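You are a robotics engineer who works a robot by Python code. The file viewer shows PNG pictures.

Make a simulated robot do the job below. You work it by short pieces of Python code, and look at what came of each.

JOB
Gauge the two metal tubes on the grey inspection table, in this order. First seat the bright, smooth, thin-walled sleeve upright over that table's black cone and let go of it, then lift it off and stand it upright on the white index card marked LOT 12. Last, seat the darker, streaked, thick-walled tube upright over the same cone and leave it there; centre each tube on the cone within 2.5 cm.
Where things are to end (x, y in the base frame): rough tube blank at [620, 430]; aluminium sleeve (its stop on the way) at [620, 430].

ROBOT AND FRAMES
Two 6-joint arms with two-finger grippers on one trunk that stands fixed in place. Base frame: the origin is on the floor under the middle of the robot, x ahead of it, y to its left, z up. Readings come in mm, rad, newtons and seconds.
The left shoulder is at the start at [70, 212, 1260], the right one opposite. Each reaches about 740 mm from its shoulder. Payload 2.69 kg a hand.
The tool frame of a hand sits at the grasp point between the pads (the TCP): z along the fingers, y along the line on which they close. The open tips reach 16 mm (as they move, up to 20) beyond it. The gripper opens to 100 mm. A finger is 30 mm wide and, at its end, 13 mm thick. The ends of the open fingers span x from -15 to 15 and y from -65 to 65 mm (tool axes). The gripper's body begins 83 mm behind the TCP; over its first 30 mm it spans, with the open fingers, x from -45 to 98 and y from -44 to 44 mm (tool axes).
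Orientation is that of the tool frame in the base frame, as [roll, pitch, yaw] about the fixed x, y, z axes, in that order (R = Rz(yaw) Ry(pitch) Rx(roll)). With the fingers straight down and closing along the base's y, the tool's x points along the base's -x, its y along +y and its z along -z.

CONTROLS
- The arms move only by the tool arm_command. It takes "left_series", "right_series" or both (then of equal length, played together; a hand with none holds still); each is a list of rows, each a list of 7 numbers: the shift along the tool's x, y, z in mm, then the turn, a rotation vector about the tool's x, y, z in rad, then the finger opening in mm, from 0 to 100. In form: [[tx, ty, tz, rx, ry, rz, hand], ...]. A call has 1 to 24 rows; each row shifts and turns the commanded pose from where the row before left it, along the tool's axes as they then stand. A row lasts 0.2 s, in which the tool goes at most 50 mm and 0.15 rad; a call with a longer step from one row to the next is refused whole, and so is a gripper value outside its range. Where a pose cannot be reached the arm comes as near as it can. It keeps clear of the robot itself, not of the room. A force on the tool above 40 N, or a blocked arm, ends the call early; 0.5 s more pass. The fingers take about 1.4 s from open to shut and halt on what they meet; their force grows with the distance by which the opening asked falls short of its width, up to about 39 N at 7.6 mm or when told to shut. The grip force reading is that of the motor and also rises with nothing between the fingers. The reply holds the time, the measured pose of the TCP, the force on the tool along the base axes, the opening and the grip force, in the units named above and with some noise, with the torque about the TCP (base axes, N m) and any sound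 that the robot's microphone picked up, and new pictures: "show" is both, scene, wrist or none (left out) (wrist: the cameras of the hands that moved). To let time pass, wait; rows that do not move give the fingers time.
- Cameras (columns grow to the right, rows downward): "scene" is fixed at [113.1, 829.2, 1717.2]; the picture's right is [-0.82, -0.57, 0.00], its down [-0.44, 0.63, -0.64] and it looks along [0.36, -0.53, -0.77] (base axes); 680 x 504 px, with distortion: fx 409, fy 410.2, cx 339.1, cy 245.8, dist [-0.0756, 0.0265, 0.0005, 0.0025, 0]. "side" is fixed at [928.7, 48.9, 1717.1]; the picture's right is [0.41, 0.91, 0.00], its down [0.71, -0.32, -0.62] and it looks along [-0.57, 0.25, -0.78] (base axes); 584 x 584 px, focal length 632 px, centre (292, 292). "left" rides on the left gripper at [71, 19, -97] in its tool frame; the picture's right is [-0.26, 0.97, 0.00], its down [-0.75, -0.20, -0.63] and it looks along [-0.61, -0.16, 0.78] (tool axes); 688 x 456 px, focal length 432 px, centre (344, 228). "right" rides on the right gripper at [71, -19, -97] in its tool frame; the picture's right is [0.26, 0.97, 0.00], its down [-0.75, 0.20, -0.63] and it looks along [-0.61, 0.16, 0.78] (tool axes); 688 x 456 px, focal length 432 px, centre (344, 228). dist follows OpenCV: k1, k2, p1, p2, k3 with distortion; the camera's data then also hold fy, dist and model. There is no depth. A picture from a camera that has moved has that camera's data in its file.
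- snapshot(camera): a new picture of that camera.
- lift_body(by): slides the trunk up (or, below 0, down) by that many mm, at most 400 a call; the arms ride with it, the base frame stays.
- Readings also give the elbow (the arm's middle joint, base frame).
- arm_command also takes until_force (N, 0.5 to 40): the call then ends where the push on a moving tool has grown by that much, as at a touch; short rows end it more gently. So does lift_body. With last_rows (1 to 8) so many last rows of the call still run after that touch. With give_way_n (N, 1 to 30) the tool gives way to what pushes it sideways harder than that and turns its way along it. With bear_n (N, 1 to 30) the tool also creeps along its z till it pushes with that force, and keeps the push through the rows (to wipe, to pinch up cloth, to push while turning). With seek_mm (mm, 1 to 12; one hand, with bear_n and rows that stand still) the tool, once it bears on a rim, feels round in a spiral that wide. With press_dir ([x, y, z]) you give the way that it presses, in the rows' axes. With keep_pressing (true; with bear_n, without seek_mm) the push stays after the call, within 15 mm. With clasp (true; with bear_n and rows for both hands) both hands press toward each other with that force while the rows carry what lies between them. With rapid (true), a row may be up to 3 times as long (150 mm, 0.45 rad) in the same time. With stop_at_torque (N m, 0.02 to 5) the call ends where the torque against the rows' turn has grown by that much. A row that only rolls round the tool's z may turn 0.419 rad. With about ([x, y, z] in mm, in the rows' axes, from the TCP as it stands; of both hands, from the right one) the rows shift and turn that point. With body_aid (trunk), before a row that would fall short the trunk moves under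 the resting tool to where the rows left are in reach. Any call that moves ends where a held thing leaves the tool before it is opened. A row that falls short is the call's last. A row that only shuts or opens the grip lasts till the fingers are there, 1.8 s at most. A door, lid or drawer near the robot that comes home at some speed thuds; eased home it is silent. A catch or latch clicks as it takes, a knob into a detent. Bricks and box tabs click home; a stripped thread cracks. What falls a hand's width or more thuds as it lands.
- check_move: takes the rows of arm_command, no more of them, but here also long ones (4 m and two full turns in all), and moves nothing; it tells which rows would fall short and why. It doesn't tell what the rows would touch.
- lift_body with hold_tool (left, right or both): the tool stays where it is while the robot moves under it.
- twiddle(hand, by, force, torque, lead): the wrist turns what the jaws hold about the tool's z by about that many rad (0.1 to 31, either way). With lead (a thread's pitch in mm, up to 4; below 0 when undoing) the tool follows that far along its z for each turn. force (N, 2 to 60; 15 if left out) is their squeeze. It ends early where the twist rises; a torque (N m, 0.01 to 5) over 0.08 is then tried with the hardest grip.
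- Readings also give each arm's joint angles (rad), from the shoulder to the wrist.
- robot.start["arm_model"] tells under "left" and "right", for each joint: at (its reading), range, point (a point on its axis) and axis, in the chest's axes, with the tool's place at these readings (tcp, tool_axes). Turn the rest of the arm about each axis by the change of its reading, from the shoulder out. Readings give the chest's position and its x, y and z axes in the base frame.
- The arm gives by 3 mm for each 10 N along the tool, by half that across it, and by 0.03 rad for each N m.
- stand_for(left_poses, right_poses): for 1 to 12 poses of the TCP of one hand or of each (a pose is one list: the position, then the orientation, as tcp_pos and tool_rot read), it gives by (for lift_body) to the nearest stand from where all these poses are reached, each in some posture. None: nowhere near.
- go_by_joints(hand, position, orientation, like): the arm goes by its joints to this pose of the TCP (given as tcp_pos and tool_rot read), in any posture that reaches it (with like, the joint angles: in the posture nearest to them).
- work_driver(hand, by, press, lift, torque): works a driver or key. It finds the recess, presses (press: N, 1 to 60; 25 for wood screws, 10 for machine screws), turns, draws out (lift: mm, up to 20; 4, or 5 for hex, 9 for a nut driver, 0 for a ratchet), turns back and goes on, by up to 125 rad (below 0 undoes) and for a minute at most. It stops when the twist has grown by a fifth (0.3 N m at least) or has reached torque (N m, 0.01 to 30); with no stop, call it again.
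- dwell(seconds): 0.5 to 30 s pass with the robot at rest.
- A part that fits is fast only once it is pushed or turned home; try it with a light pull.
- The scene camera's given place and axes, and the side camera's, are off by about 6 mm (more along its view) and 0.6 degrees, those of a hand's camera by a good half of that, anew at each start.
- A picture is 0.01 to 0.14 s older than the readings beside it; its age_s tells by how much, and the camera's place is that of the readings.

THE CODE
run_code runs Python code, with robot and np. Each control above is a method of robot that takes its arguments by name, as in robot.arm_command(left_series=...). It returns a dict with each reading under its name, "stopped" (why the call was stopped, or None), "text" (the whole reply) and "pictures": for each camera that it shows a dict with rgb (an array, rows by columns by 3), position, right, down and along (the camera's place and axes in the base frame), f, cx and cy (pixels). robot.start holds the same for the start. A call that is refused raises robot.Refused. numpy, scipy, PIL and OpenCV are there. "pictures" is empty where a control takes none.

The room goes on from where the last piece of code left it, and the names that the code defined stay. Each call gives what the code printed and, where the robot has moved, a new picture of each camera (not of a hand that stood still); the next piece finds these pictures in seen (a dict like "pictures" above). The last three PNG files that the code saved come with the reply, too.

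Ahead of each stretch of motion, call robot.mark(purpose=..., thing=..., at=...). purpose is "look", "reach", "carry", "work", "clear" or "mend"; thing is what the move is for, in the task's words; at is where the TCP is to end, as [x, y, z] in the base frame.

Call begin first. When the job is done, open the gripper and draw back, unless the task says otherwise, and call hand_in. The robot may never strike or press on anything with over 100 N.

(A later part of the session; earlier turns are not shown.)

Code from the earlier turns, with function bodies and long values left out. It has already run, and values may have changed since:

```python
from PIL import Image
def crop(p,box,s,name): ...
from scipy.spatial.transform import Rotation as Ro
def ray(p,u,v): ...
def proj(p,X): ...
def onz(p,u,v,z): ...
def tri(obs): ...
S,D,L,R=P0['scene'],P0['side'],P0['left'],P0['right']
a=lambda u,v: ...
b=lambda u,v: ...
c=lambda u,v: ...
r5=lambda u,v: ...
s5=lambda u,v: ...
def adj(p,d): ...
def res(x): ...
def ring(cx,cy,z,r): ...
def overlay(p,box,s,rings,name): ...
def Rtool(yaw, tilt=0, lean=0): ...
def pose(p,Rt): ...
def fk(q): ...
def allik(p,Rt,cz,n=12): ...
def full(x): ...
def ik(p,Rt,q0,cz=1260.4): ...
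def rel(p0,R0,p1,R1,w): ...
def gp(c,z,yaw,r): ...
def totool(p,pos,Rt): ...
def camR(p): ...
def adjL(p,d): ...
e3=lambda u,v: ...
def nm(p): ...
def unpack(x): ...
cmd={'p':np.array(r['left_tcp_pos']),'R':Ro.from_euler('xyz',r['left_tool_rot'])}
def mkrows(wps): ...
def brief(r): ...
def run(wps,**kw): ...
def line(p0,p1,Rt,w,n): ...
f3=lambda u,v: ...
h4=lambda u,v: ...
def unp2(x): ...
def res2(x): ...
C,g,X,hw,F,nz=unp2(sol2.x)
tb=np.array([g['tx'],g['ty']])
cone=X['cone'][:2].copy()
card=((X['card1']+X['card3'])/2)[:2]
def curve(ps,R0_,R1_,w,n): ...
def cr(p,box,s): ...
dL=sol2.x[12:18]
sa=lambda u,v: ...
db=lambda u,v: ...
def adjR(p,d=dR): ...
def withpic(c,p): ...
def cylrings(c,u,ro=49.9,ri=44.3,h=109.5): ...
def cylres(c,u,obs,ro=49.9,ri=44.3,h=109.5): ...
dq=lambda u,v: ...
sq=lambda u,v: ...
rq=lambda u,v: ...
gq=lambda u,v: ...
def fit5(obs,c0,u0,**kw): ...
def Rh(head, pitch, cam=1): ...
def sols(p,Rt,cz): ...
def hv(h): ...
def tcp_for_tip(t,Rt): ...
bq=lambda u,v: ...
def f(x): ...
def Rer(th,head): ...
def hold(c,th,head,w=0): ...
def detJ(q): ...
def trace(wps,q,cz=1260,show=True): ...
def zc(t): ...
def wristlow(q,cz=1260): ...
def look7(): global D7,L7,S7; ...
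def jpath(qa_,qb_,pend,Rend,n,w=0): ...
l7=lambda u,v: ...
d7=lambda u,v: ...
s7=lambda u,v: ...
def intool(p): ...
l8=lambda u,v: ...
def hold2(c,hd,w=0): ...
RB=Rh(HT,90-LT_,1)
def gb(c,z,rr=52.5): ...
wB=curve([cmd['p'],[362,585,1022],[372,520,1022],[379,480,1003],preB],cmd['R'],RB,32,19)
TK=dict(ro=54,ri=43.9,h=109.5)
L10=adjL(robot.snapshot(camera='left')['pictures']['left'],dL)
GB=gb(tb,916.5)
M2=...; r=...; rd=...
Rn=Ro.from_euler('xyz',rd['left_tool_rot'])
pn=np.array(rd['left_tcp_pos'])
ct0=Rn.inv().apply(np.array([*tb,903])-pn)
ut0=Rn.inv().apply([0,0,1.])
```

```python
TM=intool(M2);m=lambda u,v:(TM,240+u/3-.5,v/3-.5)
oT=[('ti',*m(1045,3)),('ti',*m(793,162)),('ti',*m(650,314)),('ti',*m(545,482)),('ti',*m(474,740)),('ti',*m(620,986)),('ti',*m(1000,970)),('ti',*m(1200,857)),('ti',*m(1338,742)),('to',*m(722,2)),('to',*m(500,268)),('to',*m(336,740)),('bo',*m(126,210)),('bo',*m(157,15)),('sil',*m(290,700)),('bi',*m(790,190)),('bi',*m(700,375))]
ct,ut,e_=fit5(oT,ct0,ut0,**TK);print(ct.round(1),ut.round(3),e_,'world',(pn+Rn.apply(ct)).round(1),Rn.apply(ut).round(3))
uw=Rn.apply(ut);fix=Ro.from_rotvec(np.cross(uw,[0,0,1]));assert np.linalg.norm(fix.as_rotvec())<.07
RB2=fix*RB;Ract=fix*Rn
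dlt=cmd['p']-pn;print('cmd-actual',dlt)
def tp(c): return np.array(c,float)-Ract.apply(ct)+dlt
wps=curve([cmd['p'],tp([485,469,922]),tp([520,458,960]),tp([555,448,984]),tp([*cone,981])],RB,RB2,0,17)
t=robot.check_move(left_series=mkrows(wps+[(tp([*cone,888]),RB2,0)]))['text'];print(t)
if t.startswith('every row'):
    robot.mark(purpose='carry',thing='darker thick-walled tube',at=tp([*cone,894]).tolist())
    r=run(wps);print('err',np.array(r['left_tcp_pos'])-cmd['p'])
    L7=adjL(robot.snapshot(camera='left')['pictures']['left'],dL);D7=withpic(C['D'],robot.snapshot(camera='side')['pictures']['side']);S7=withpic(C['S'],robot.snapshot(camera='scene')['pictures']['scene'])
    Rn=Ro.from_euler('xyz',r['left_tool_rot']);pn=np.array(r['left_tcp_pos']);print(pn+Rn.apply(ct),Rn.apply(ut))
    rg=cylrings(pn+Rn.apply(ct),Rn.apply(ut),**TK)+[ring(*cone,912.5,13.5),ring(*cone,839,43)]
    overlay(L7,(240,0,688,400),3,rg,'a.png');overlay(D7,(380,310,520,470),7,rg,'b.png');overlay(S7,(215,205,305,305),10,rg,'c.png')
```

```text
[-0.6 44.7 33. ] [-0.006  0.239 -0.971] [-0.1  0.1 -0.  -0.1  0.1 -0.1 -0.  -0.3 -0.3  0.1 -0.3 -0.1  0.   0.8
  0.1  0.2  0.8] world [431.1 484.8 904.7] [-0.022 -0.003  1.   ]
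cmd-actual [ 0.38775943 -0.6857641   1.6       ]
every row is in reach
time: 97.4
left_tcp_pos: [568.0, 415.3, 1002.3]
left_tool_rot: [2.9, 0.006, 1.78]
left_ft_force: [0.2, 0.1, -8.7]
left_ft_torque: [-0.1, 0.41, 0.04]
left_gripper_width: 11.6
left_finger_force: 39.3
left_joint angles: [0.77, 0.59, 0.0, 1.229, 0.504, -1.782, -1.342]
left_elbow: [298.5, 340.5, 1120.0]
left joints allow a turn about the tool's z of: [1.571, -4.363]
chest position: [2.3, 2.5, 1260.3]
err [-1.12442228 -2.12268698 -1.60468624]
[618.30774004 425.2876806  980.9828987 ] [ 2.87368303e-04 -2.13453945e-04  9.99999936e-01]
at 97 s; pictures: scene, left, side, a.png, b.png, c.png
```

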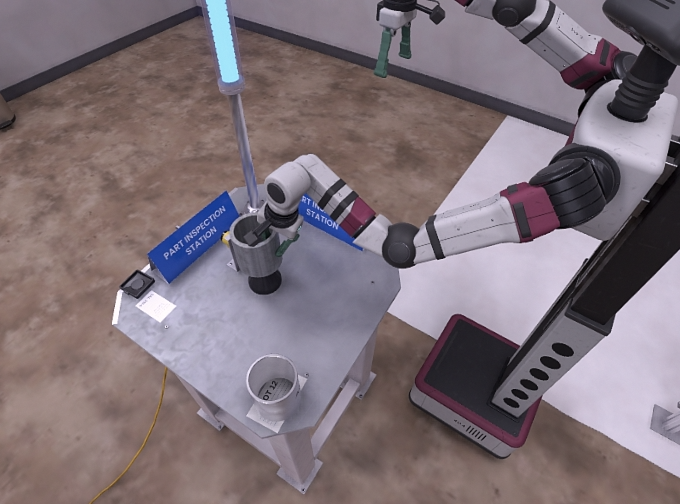

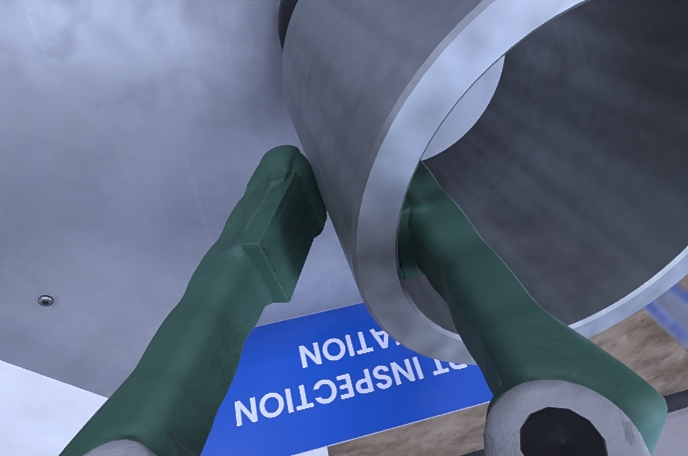

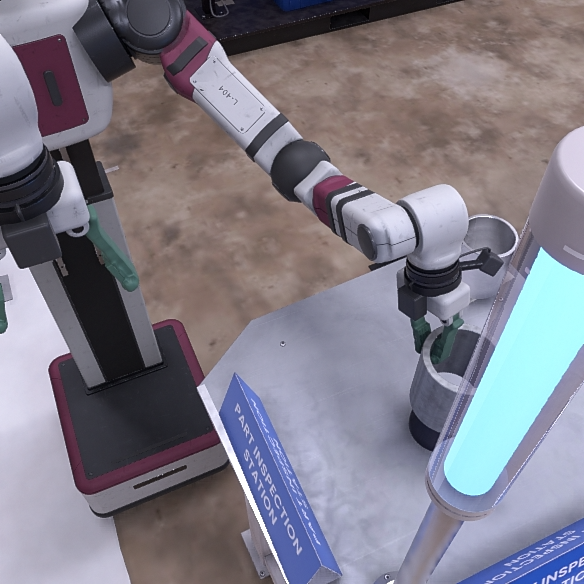

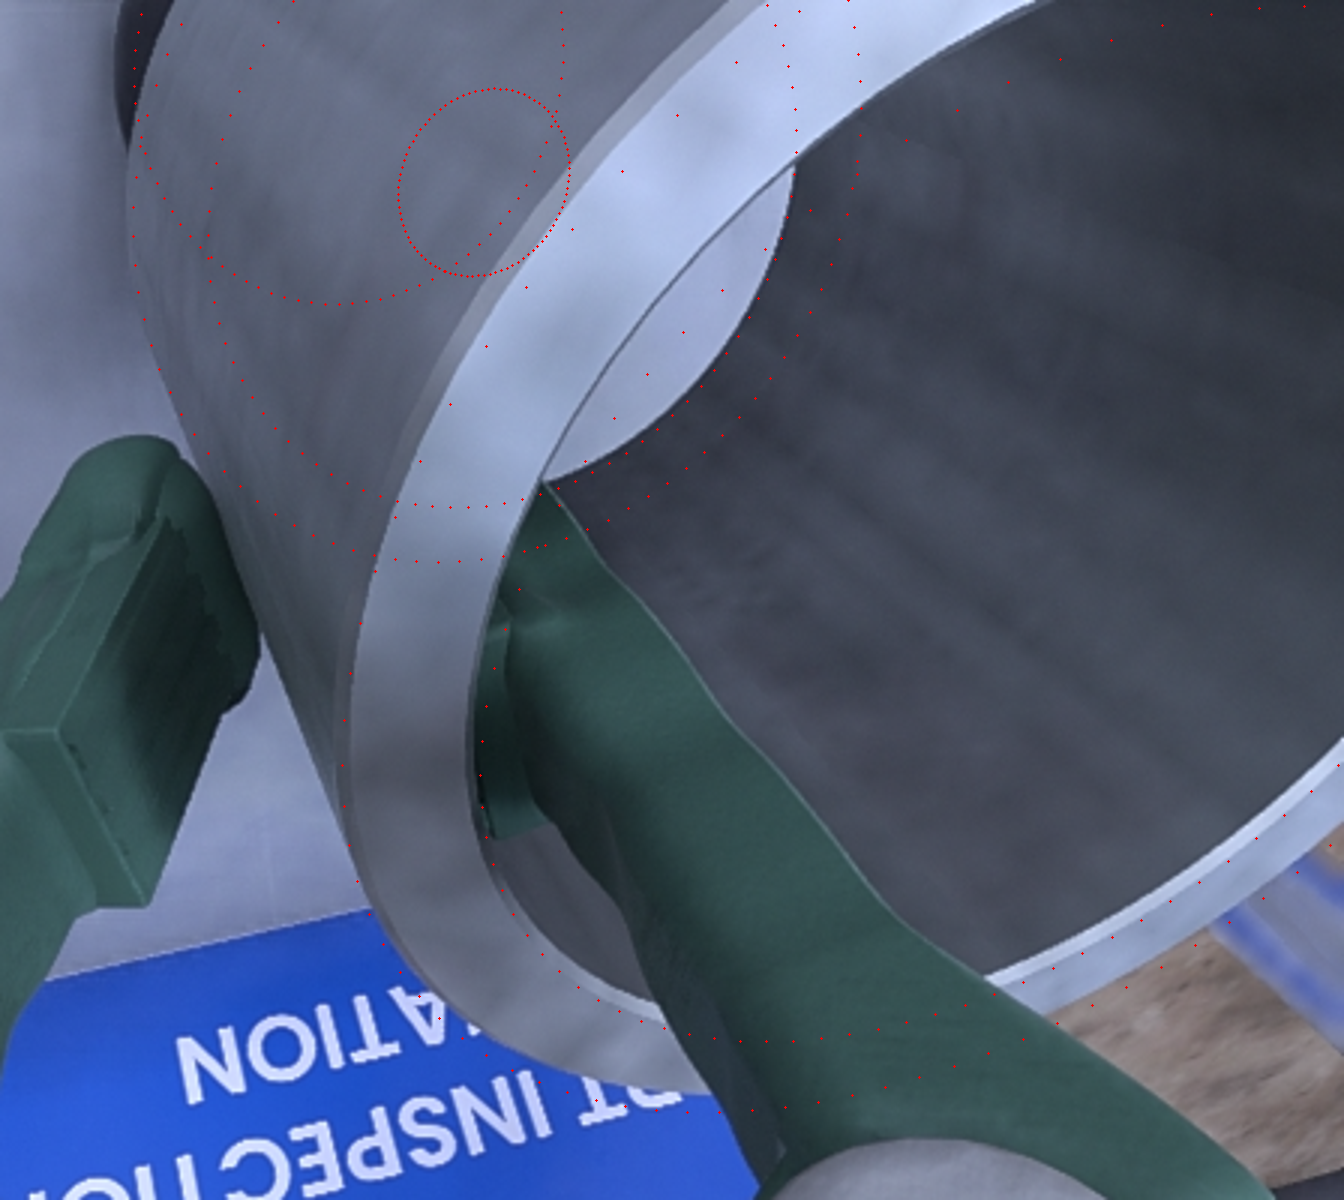

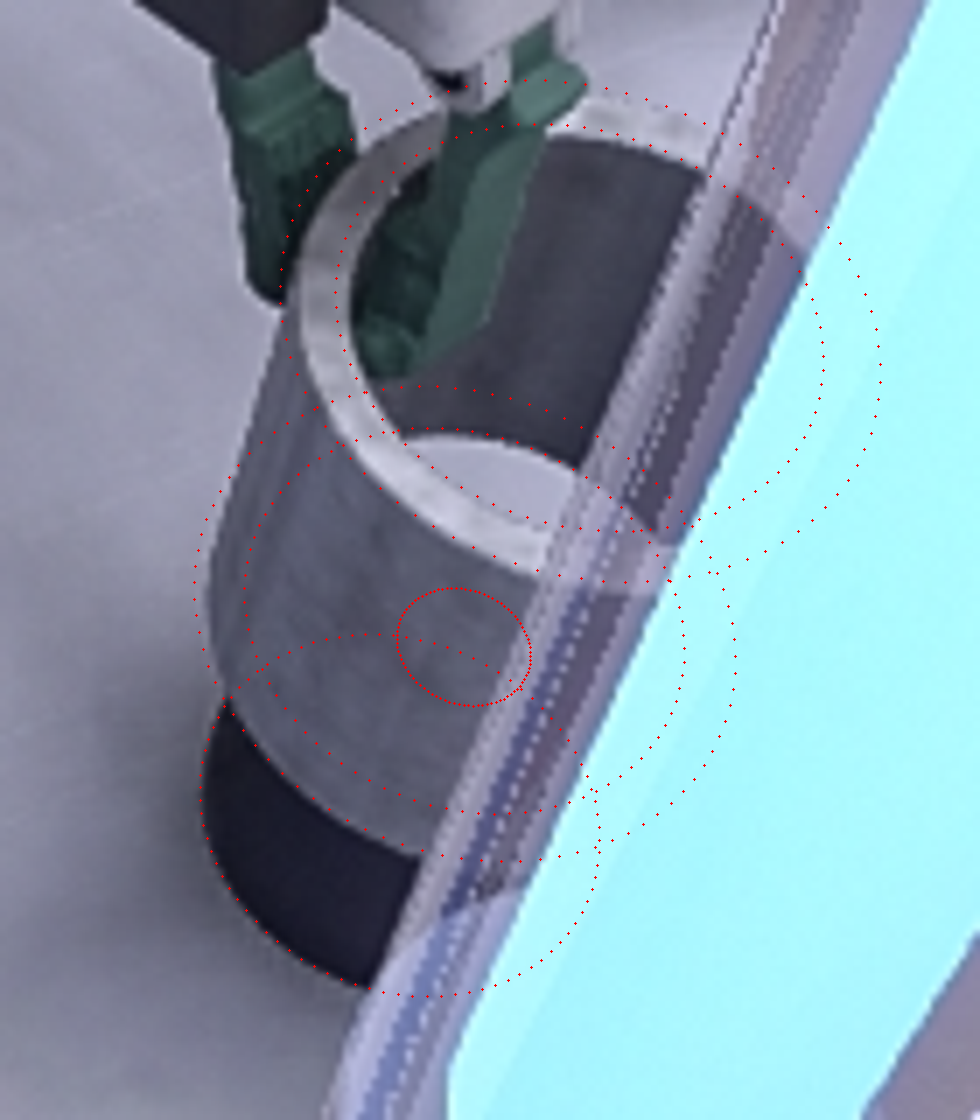

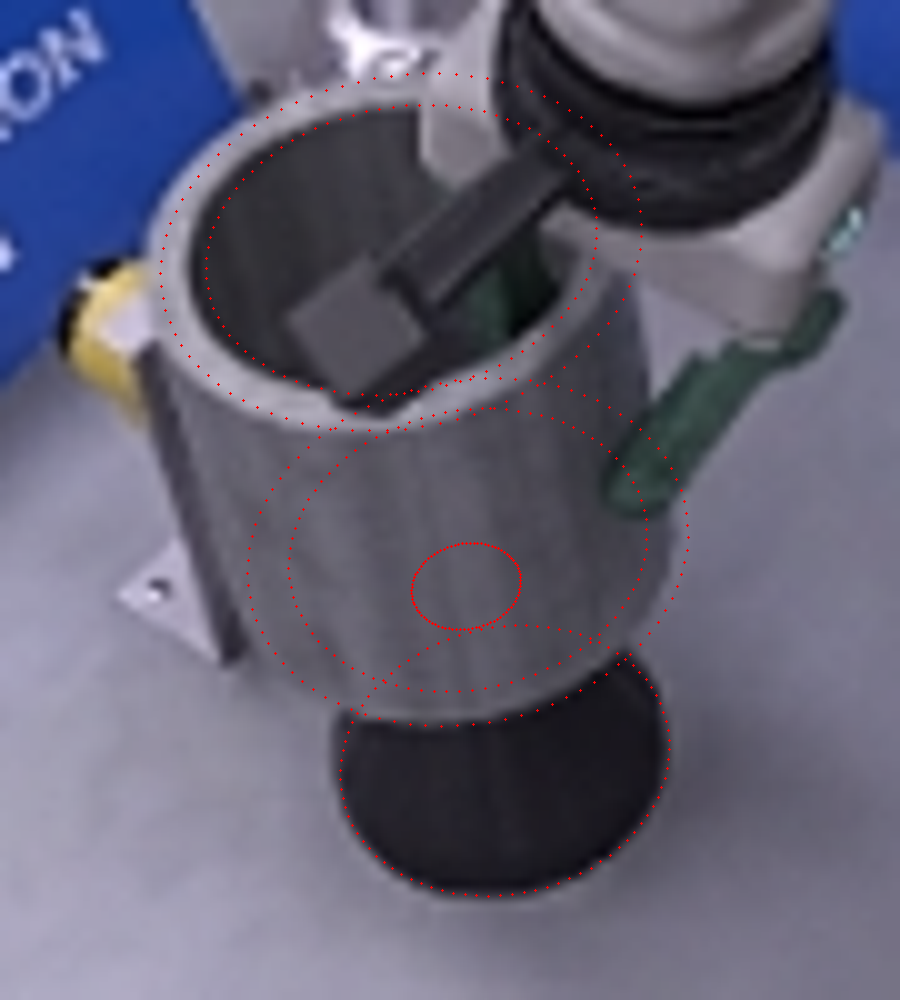

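```python
d7=lambda u,v:(D7,380+u/7-.5,310+v/7-.5);s7=lambda u,v:(S7,215+u/10-.5,205+v/10-.5)
oD=[('to',*d7(298,295)),('to',*d7(620,97)),('to',*d7(530,576)),('to',*d7(400,500)),('ti',*d7(350,300)),('ti',*d7(600,138)),('ti',*d7(535,527)),('bo',*d7(300,790)),('bo',*d7(415,855)),('bo',*d7(229,703)),('bo',*d7(208,600)),('bi',*d7(455,434)),('bi',*d7(570,466))]
oS=[('to',*s7(147,275)),('to',*s7(400,75)),('to',*s7(360,433)),('ti',*s7(192,272)),('ti',*s7(400,108)),('ti',*s7(270,376)),('bo',*s7(430,724)),('bo',*s7(590,678)),('bo',*s7(673,545))]
c_,u_,e_=fit5(oD+oS,pn+Rn.apply(ct),[0,0,1],**TK);foot=c_-54.75*u_;print(c_.round(1),u_.round(3),foot.round(1),np.abs(e_).max())
dxy=cone+[.4,0]-foot[:2];assert np.linalg.norm(dxy)<5
want=pn[:2]+dxy;zseat=914.5
robot.mark(purpose='carry',thing='darker thick-walled tube',at=[*want.tolist(),zseat])
r=run(line(cmd['p'],cmd['p']+[*dxy,-64],RB2,0,8))
pa=np.array(r['left_tcp_pos']);corr=np.clip(want-pa[:2],-3,3);print('corr',corr)
if not r['stopped'] and r['left_ft_force'][2]<-6:
    dz=pa[2]-zseat+7;st=cmd['p'].copy()
    r=run([(st+[*(corr*min(1,i/2)),-dz*i/11],RB2,0) for i in range(1,12)],until_force=9);print(want,zseat)
```

```text
[621.1 426.9 980.4] [0.004 0.001 1.   ] [620.9 426.8 925.7] 0.9
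time: 99.5
left_tcp_pos: [566.4, 417.2, 938.5]
left_tool_rot: [2.9, 0.004, 1.78]
left_ft_force: [-0.2, -0.1, -9.3]
left_ft_torque: [-0.08, 0.48, 0.03]
left_gripper_width: 11.6
left_finger_force: 38.3
left_joint angles: [0.709, 0.527, 0.0, 1.107, 0.447, -1.602, -1.391]
left_elbow: [286.7, 331.7, 1097.5]
left joints allow a turn about the tool's z of: [1.571, -4.363]
chest position: [2.4, 2.4, 1260.3]
corr [ 0.21418936 -0.80017124]
time: 102.3
left_tcp_pos: [566.3, 417.2, 916.4]
left_tool_rot: [2.897, 0.004, 1.783]
left_ft_force: [-0.4, 1.8, -4.8]
left_ft_torque: [-0.08, 0.41, 0.11]
left_gripper_width: 11.6
left_finger_force: 39.2
left_joint angles: [0.698, 0.501, 0.0, 1.037, 0.424, -1.522, -1.41]
left_elbow: [285.4, 323.3, 1091.5]
left joints allow a turn about the tool's z of: [1.571, -4.363]
chest position: [1.5, 1.6, 1261.0]
stopped in row 11 (left hand): the force on the tool changed by as much as was asked; the commanded pose now lies on the row's line, as far along as the tool got
[566.61418936 416.39982876] 914.5
at 102 s; pictures: scene, left, side
```

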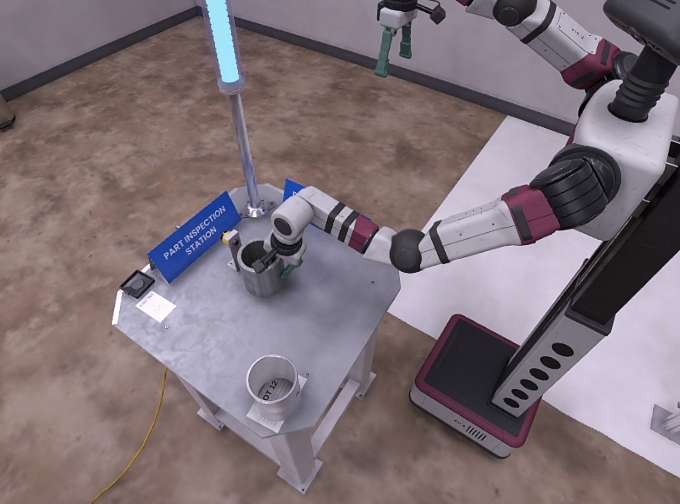

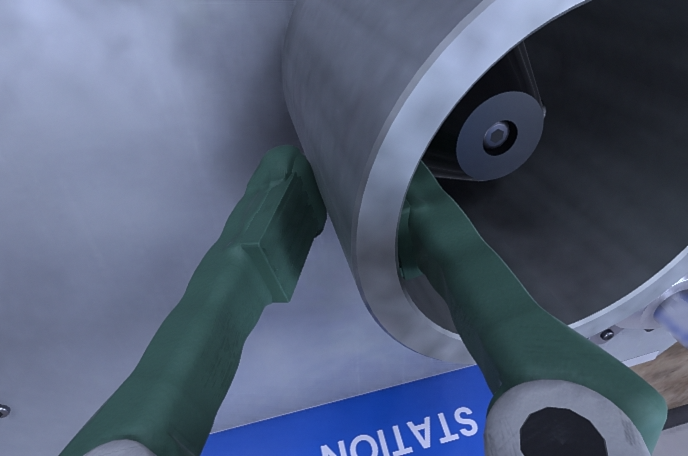

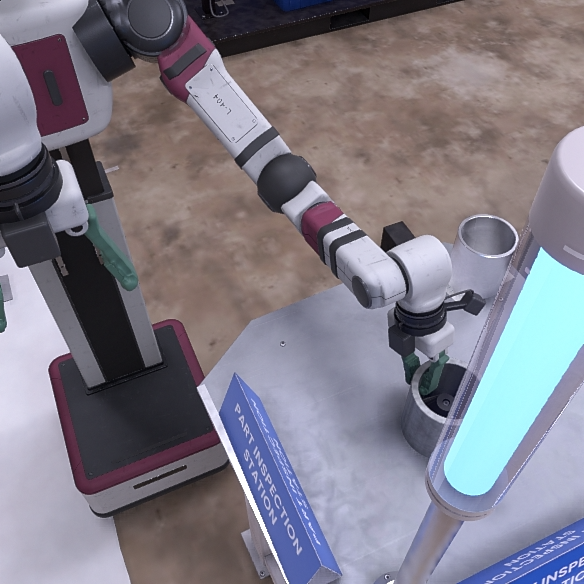

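```python
pE=cmd['p'].copy();RE=cmd['R'];fin=np.array([450,390,1050.])
robot.mark(purpose='clear',thing='darker thick-walled tube',at=fin.tolist())
r=run([(pE-[0,0,1.5],RE,0),(pE-[0,0,1.5],RE,25)])
if r['left_gripper_width']>20 and np.linalg.norm(r['left_ft_force'])<4:
    wps=curve([cmd['p'],pE+[0,0,35],pE+[0,0,72],pE+[-30,-7,112],fin],RE,RE,25,13)
    wps=[(p,Rt,100 if p[2]>1015 else 25) for p,Rt,w in wps]
    t=robot.check_move(left_series=mkrows(wps))['text'];print(t)
    if t.startswith('every row'): r=run(wps)
    Sf=withpic(C['S'],robot.snapshot(camera='scene')['pictures']['scene']);Df=withpic(C['D'],robot.snapshot(camera='side')['pictures']['side'])
    rg=cylrings(np.array([*cone,893.8]),np.array([0,0,1.]),**TK)+cylrings(np.array([*card,894.3]),np.array([0,0,1.]))
    overlay(Sf,(200,210,340,445),5,rg,'a.png');overlay(Df,(370,200,540,480),4,rg,'b.png')
    Image.fromarray(np.hstack([cr(S,(105,165,410,445),3),cr(Sf,(105,165,410,445),3)])).save('c.png')
```

```text
time: 104.0
left_tcp_pos: [565.3, 415.9, 912.3]
left_tool_rot: [2.897, 0.004, 1.783]
left_ft_force: [0.5, -0.4, -0.3]
left_ft_torque: [-0.02, 0.0, 0.01]
left_gripper_width: 24.8
left_finger_force: 0.1
left_joint angles: [0.707, 0.501, 0.0, 1.005, 0.424, -1.503, -1.419]
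left_elbow: [286.8, 325.7, 1094.0]
left joints allow a turn about the tool's z of: [1.571, -4.363]
chest position: [-0.3, 0.7, 1260.3]
left hand would fall short: row 9, 10 (row 9: joint 5 at its end (1 is at the shoulder); short by 6.0 mm and 0.0 rad; another posture of the arm reaches the last pose; with body_aid the robot looks for a place from which the rows are in reach)
at 104 s; pictures: scene, left, side, a.png, b.png, c.png
```

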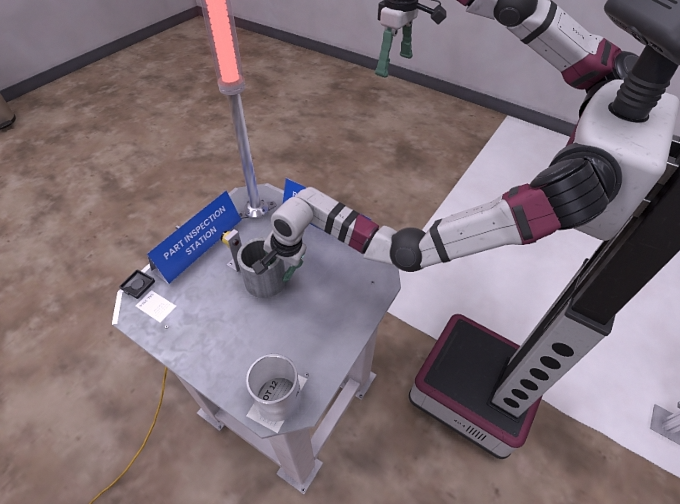

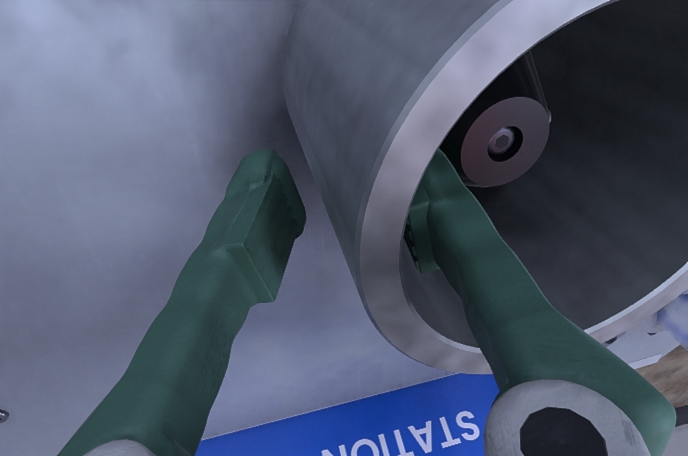

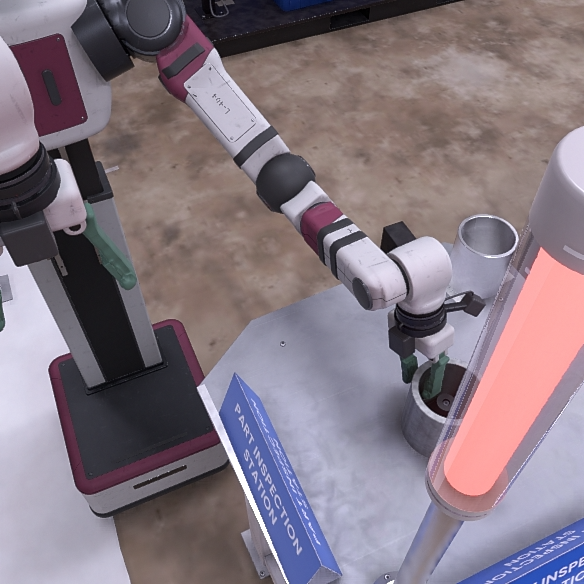

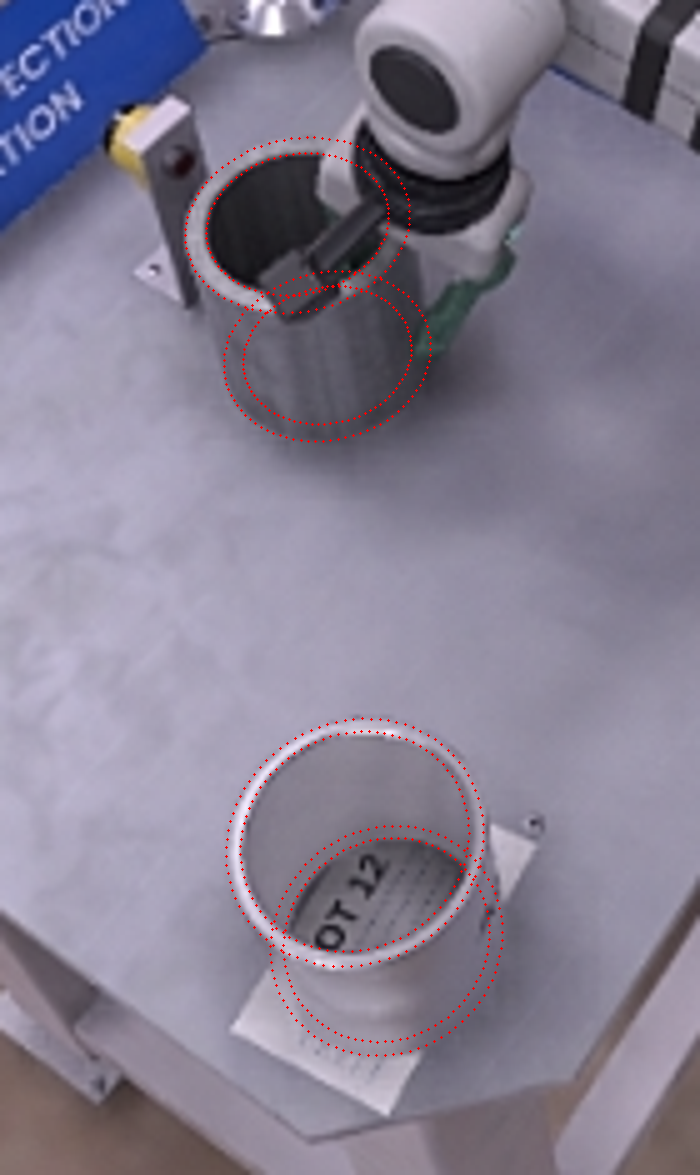

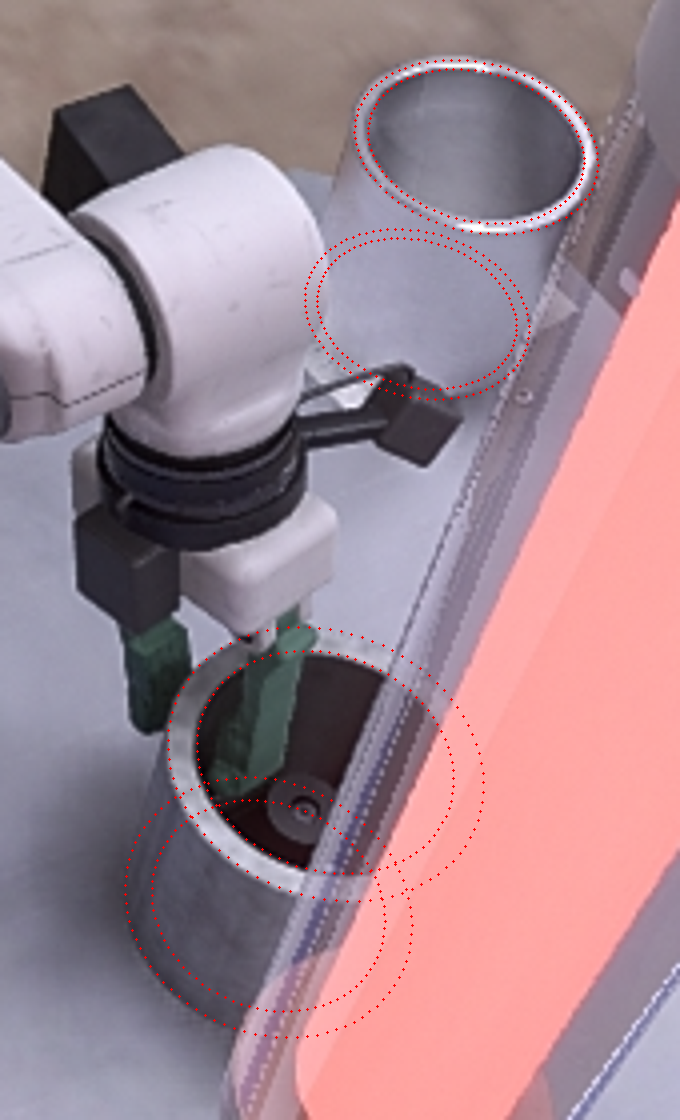

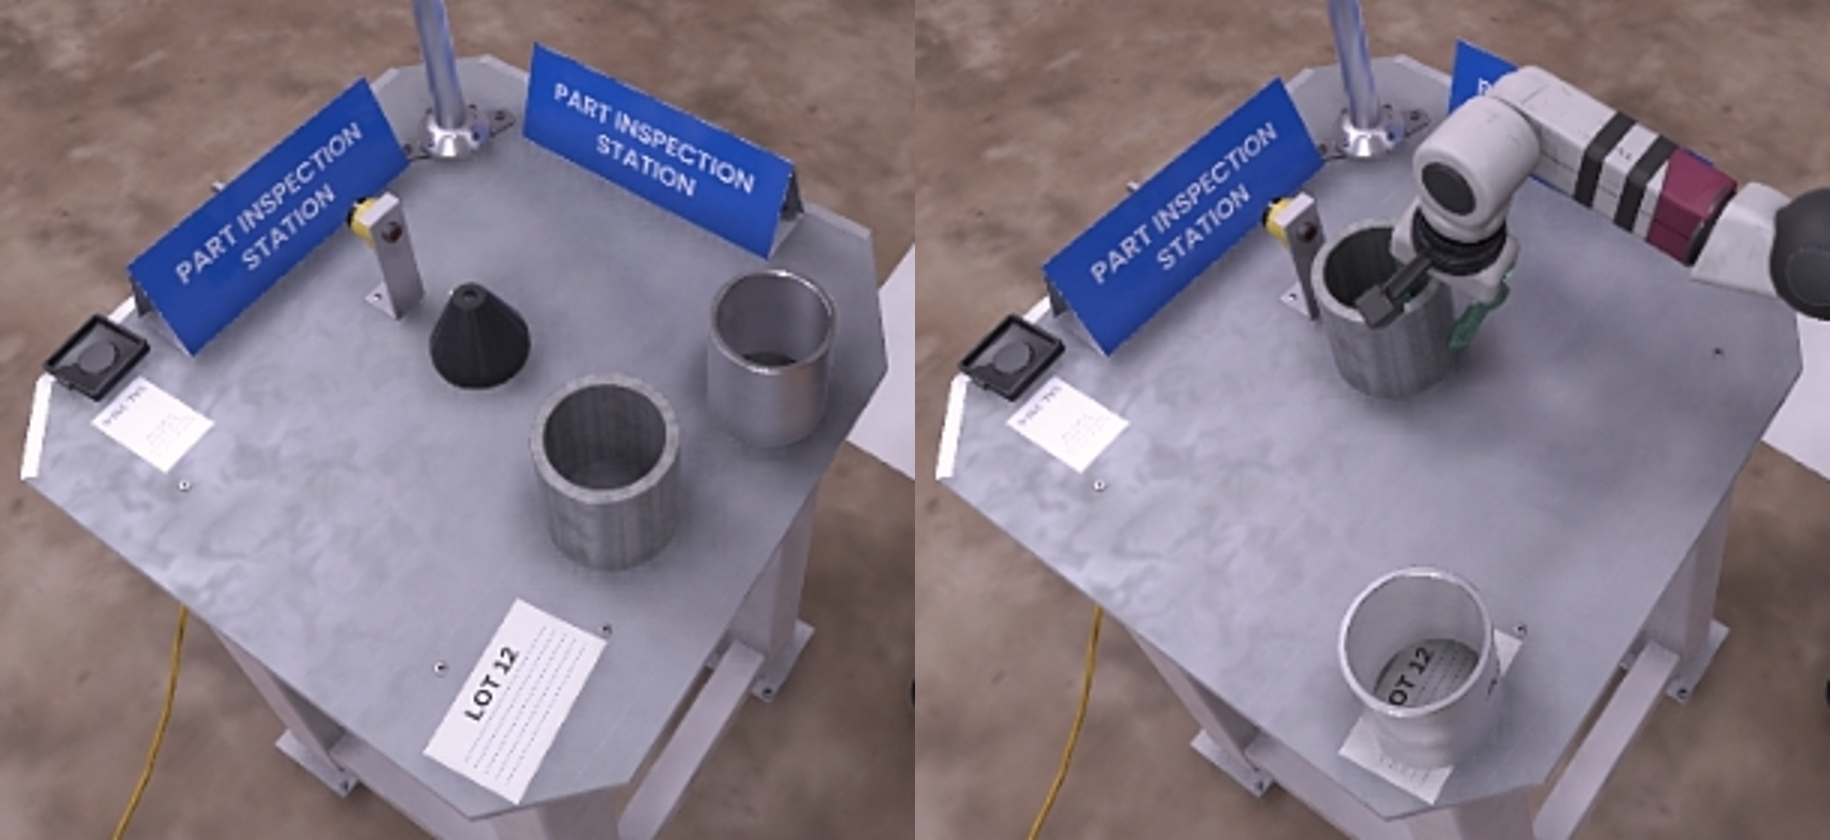

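```python
fin=np.array([440,400,1040.]);RF=Rh(12,58,1);dvv=(RE.inv()*RF).as_rotvec()
wps=curve([cmd['p'],pE+[0,0,35],pE+[0,0,70],pE+[-30,-4,105],fin],RE,RE,25,13)
wps=[(p,RE*Ro.from_rotvec(dvv*np.clip((i-4)/7,0,1)),100 if i>=7 else 25) for i,(p,Rt,w) in enumerate(wps)]
t=robot.check_move(left_series=mkrows(wps))['text'];print(t,[p.round().tolist() for p,_,_ in wps])
if t.startswith('every row'):
    robot.mark(purpose='clear',thing='darker thick-walled tube',at=fin.tolist())
    r=run(wps)
Sf=withpic(C['S'],robot.snapshot(camera='scene')['pictures']['scene']);Df=withpic(C['D'],robot.snapshot(camera='side')['pictures']['side'])
overlay(Sf,(200,210,340,445),5,rg,'a.png');overlay(Df,(370,200,540,480),4,rg,'b.png')
Image.fromarray(np.hstack([cr(D,(195,360,395,584),3),cr(Df,(195,360,395,584),3)])).save('c.png')
```

```text
every row is in reach [[566.0, 417.0, 918.0], [566.0, 417.0, 927.0], [566.0, 417.0, 942.0], [566.0, 417.0, 962.0], [566.0, 417.0, 985.0], [555.0, 416.0, 1008.0], [533.0, 413.0, 1023.0], [512.0, 410.0, 1030.0], [491.0, 407.0, 1035.0], [471.0, 404.0, 1038.0], [454.0, 402.0, 1040.0], [444.0, 401.0, 1040.0], [440.0, 400.0, 1040.0]]
time: 107.0
left_tcp_pos: [442.4, 398.0, 1037.3]
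left_tool_rot: [2.585, -0.005, 1.776]
left_ft_force: [0.3, 0.0, -0.3]
left_ft_torque: [0.0, -0.01, 0.0]
left_gripper_width: 99.8
left_finger_force: 0.0
left_joint angles: [0.127, 0.913, 0.0, 2.267, 0.696, -1.679, -0.841]
left_elbow: [131.2, 442.3, 1089.9]
left joints allow a turn about the tool's z of: [2.094, -3.84]
chest position: [-0.1, 0.5, 1260.3]
at 107 s; pictures: scene, left, side, a.png, b.png, c.png
```

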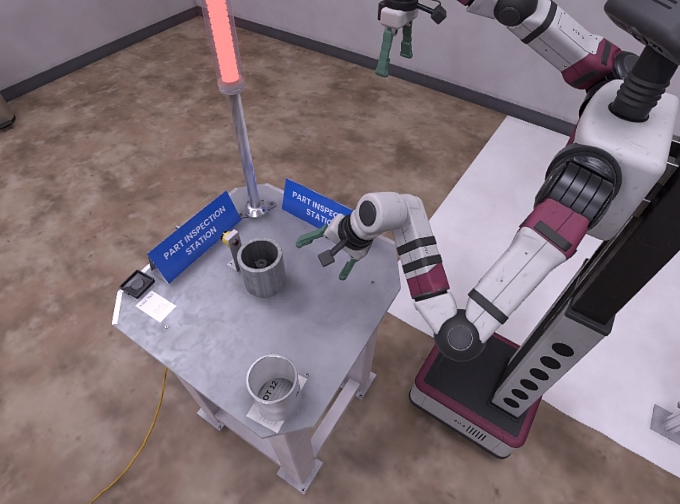

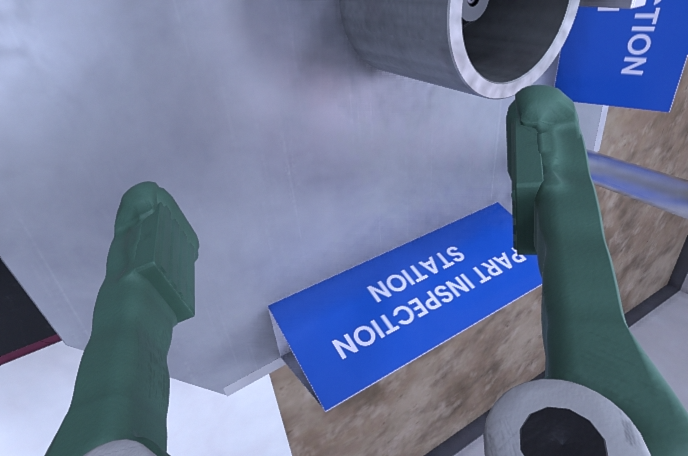

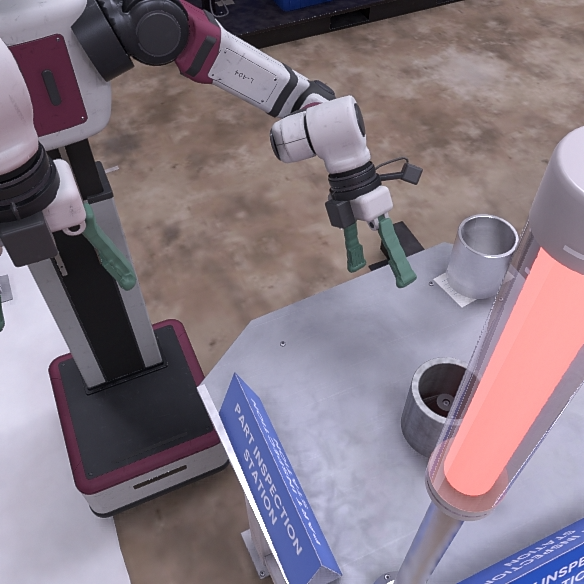

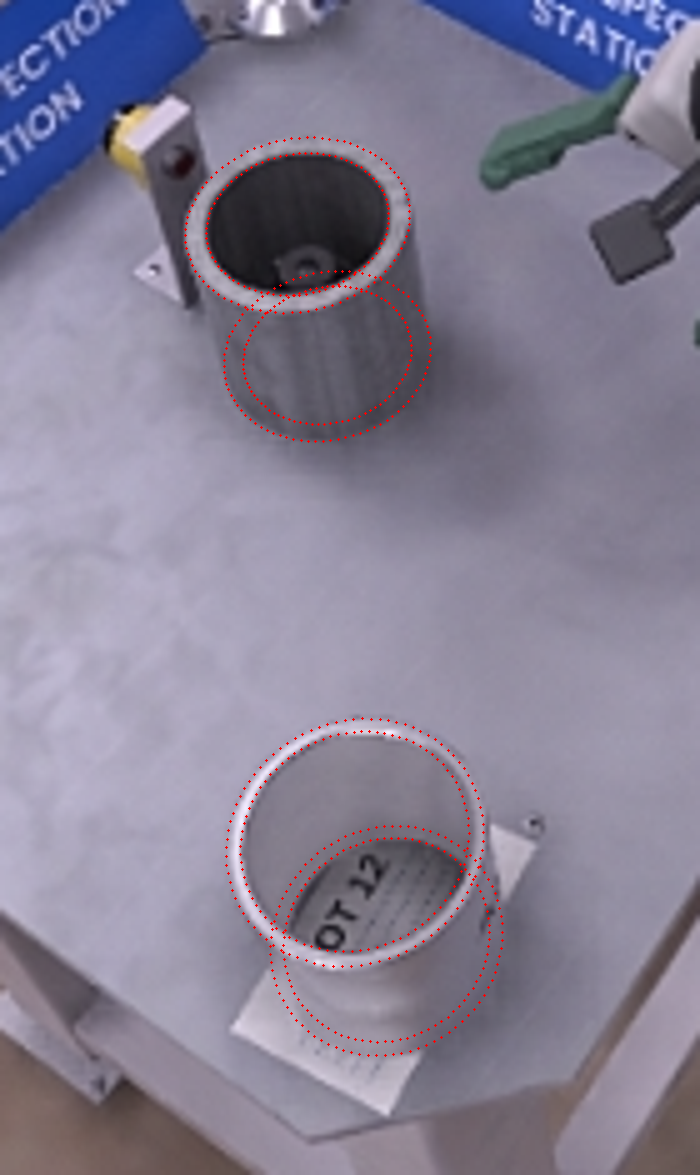

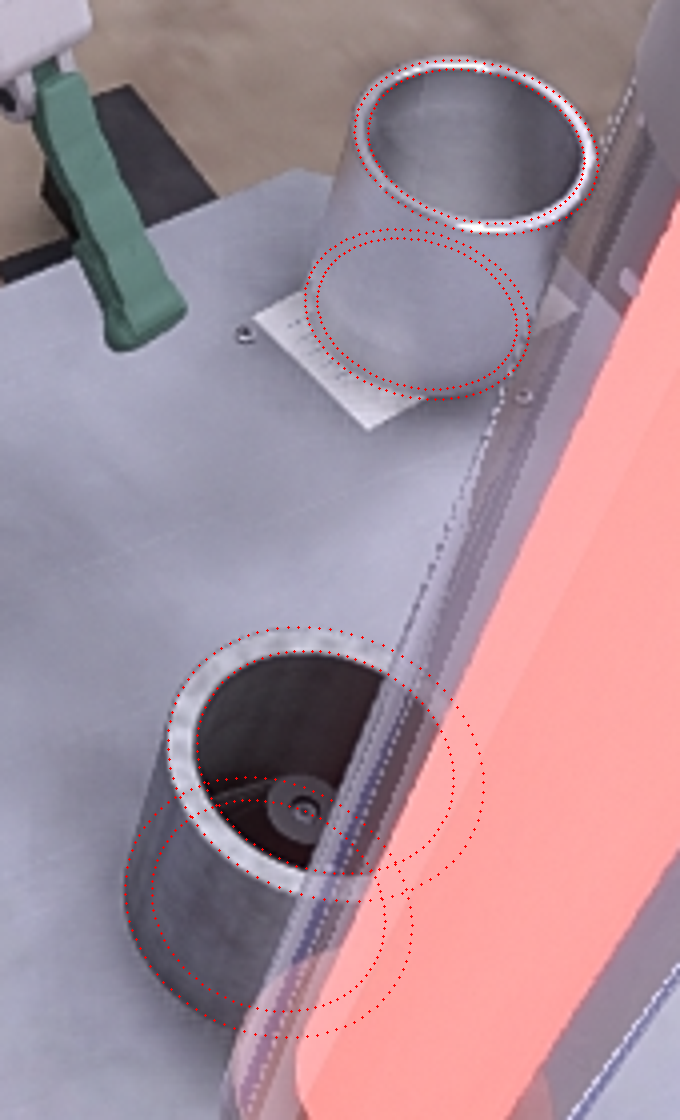

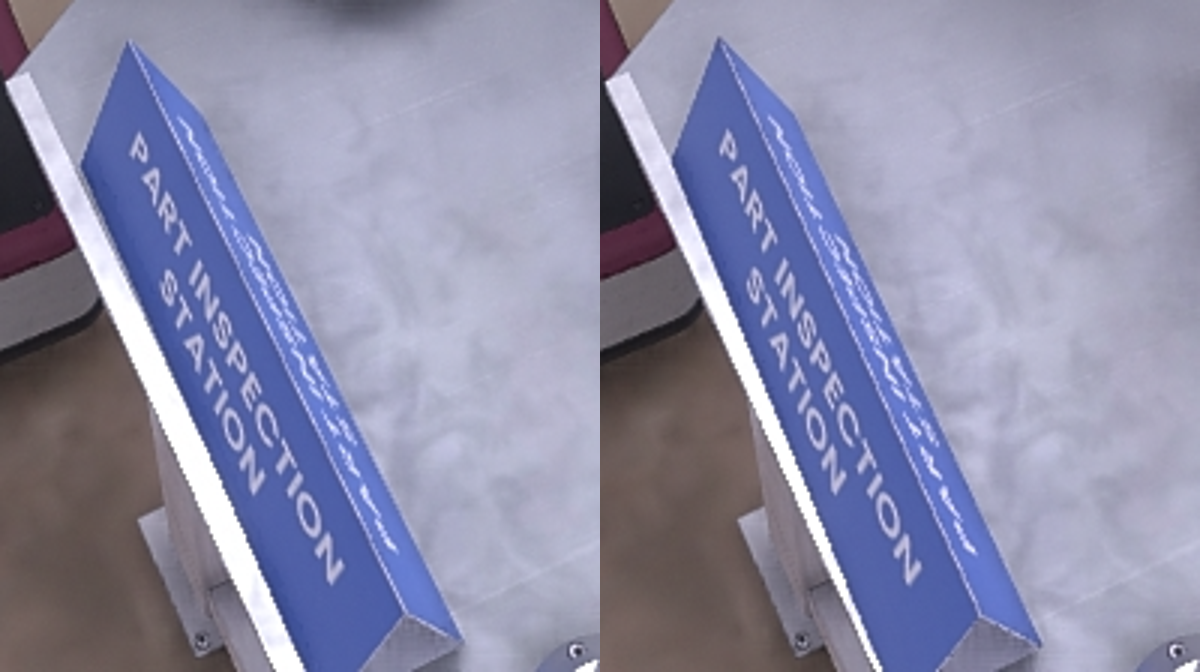

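Request:
hand_in()

```text
Handed in.
```

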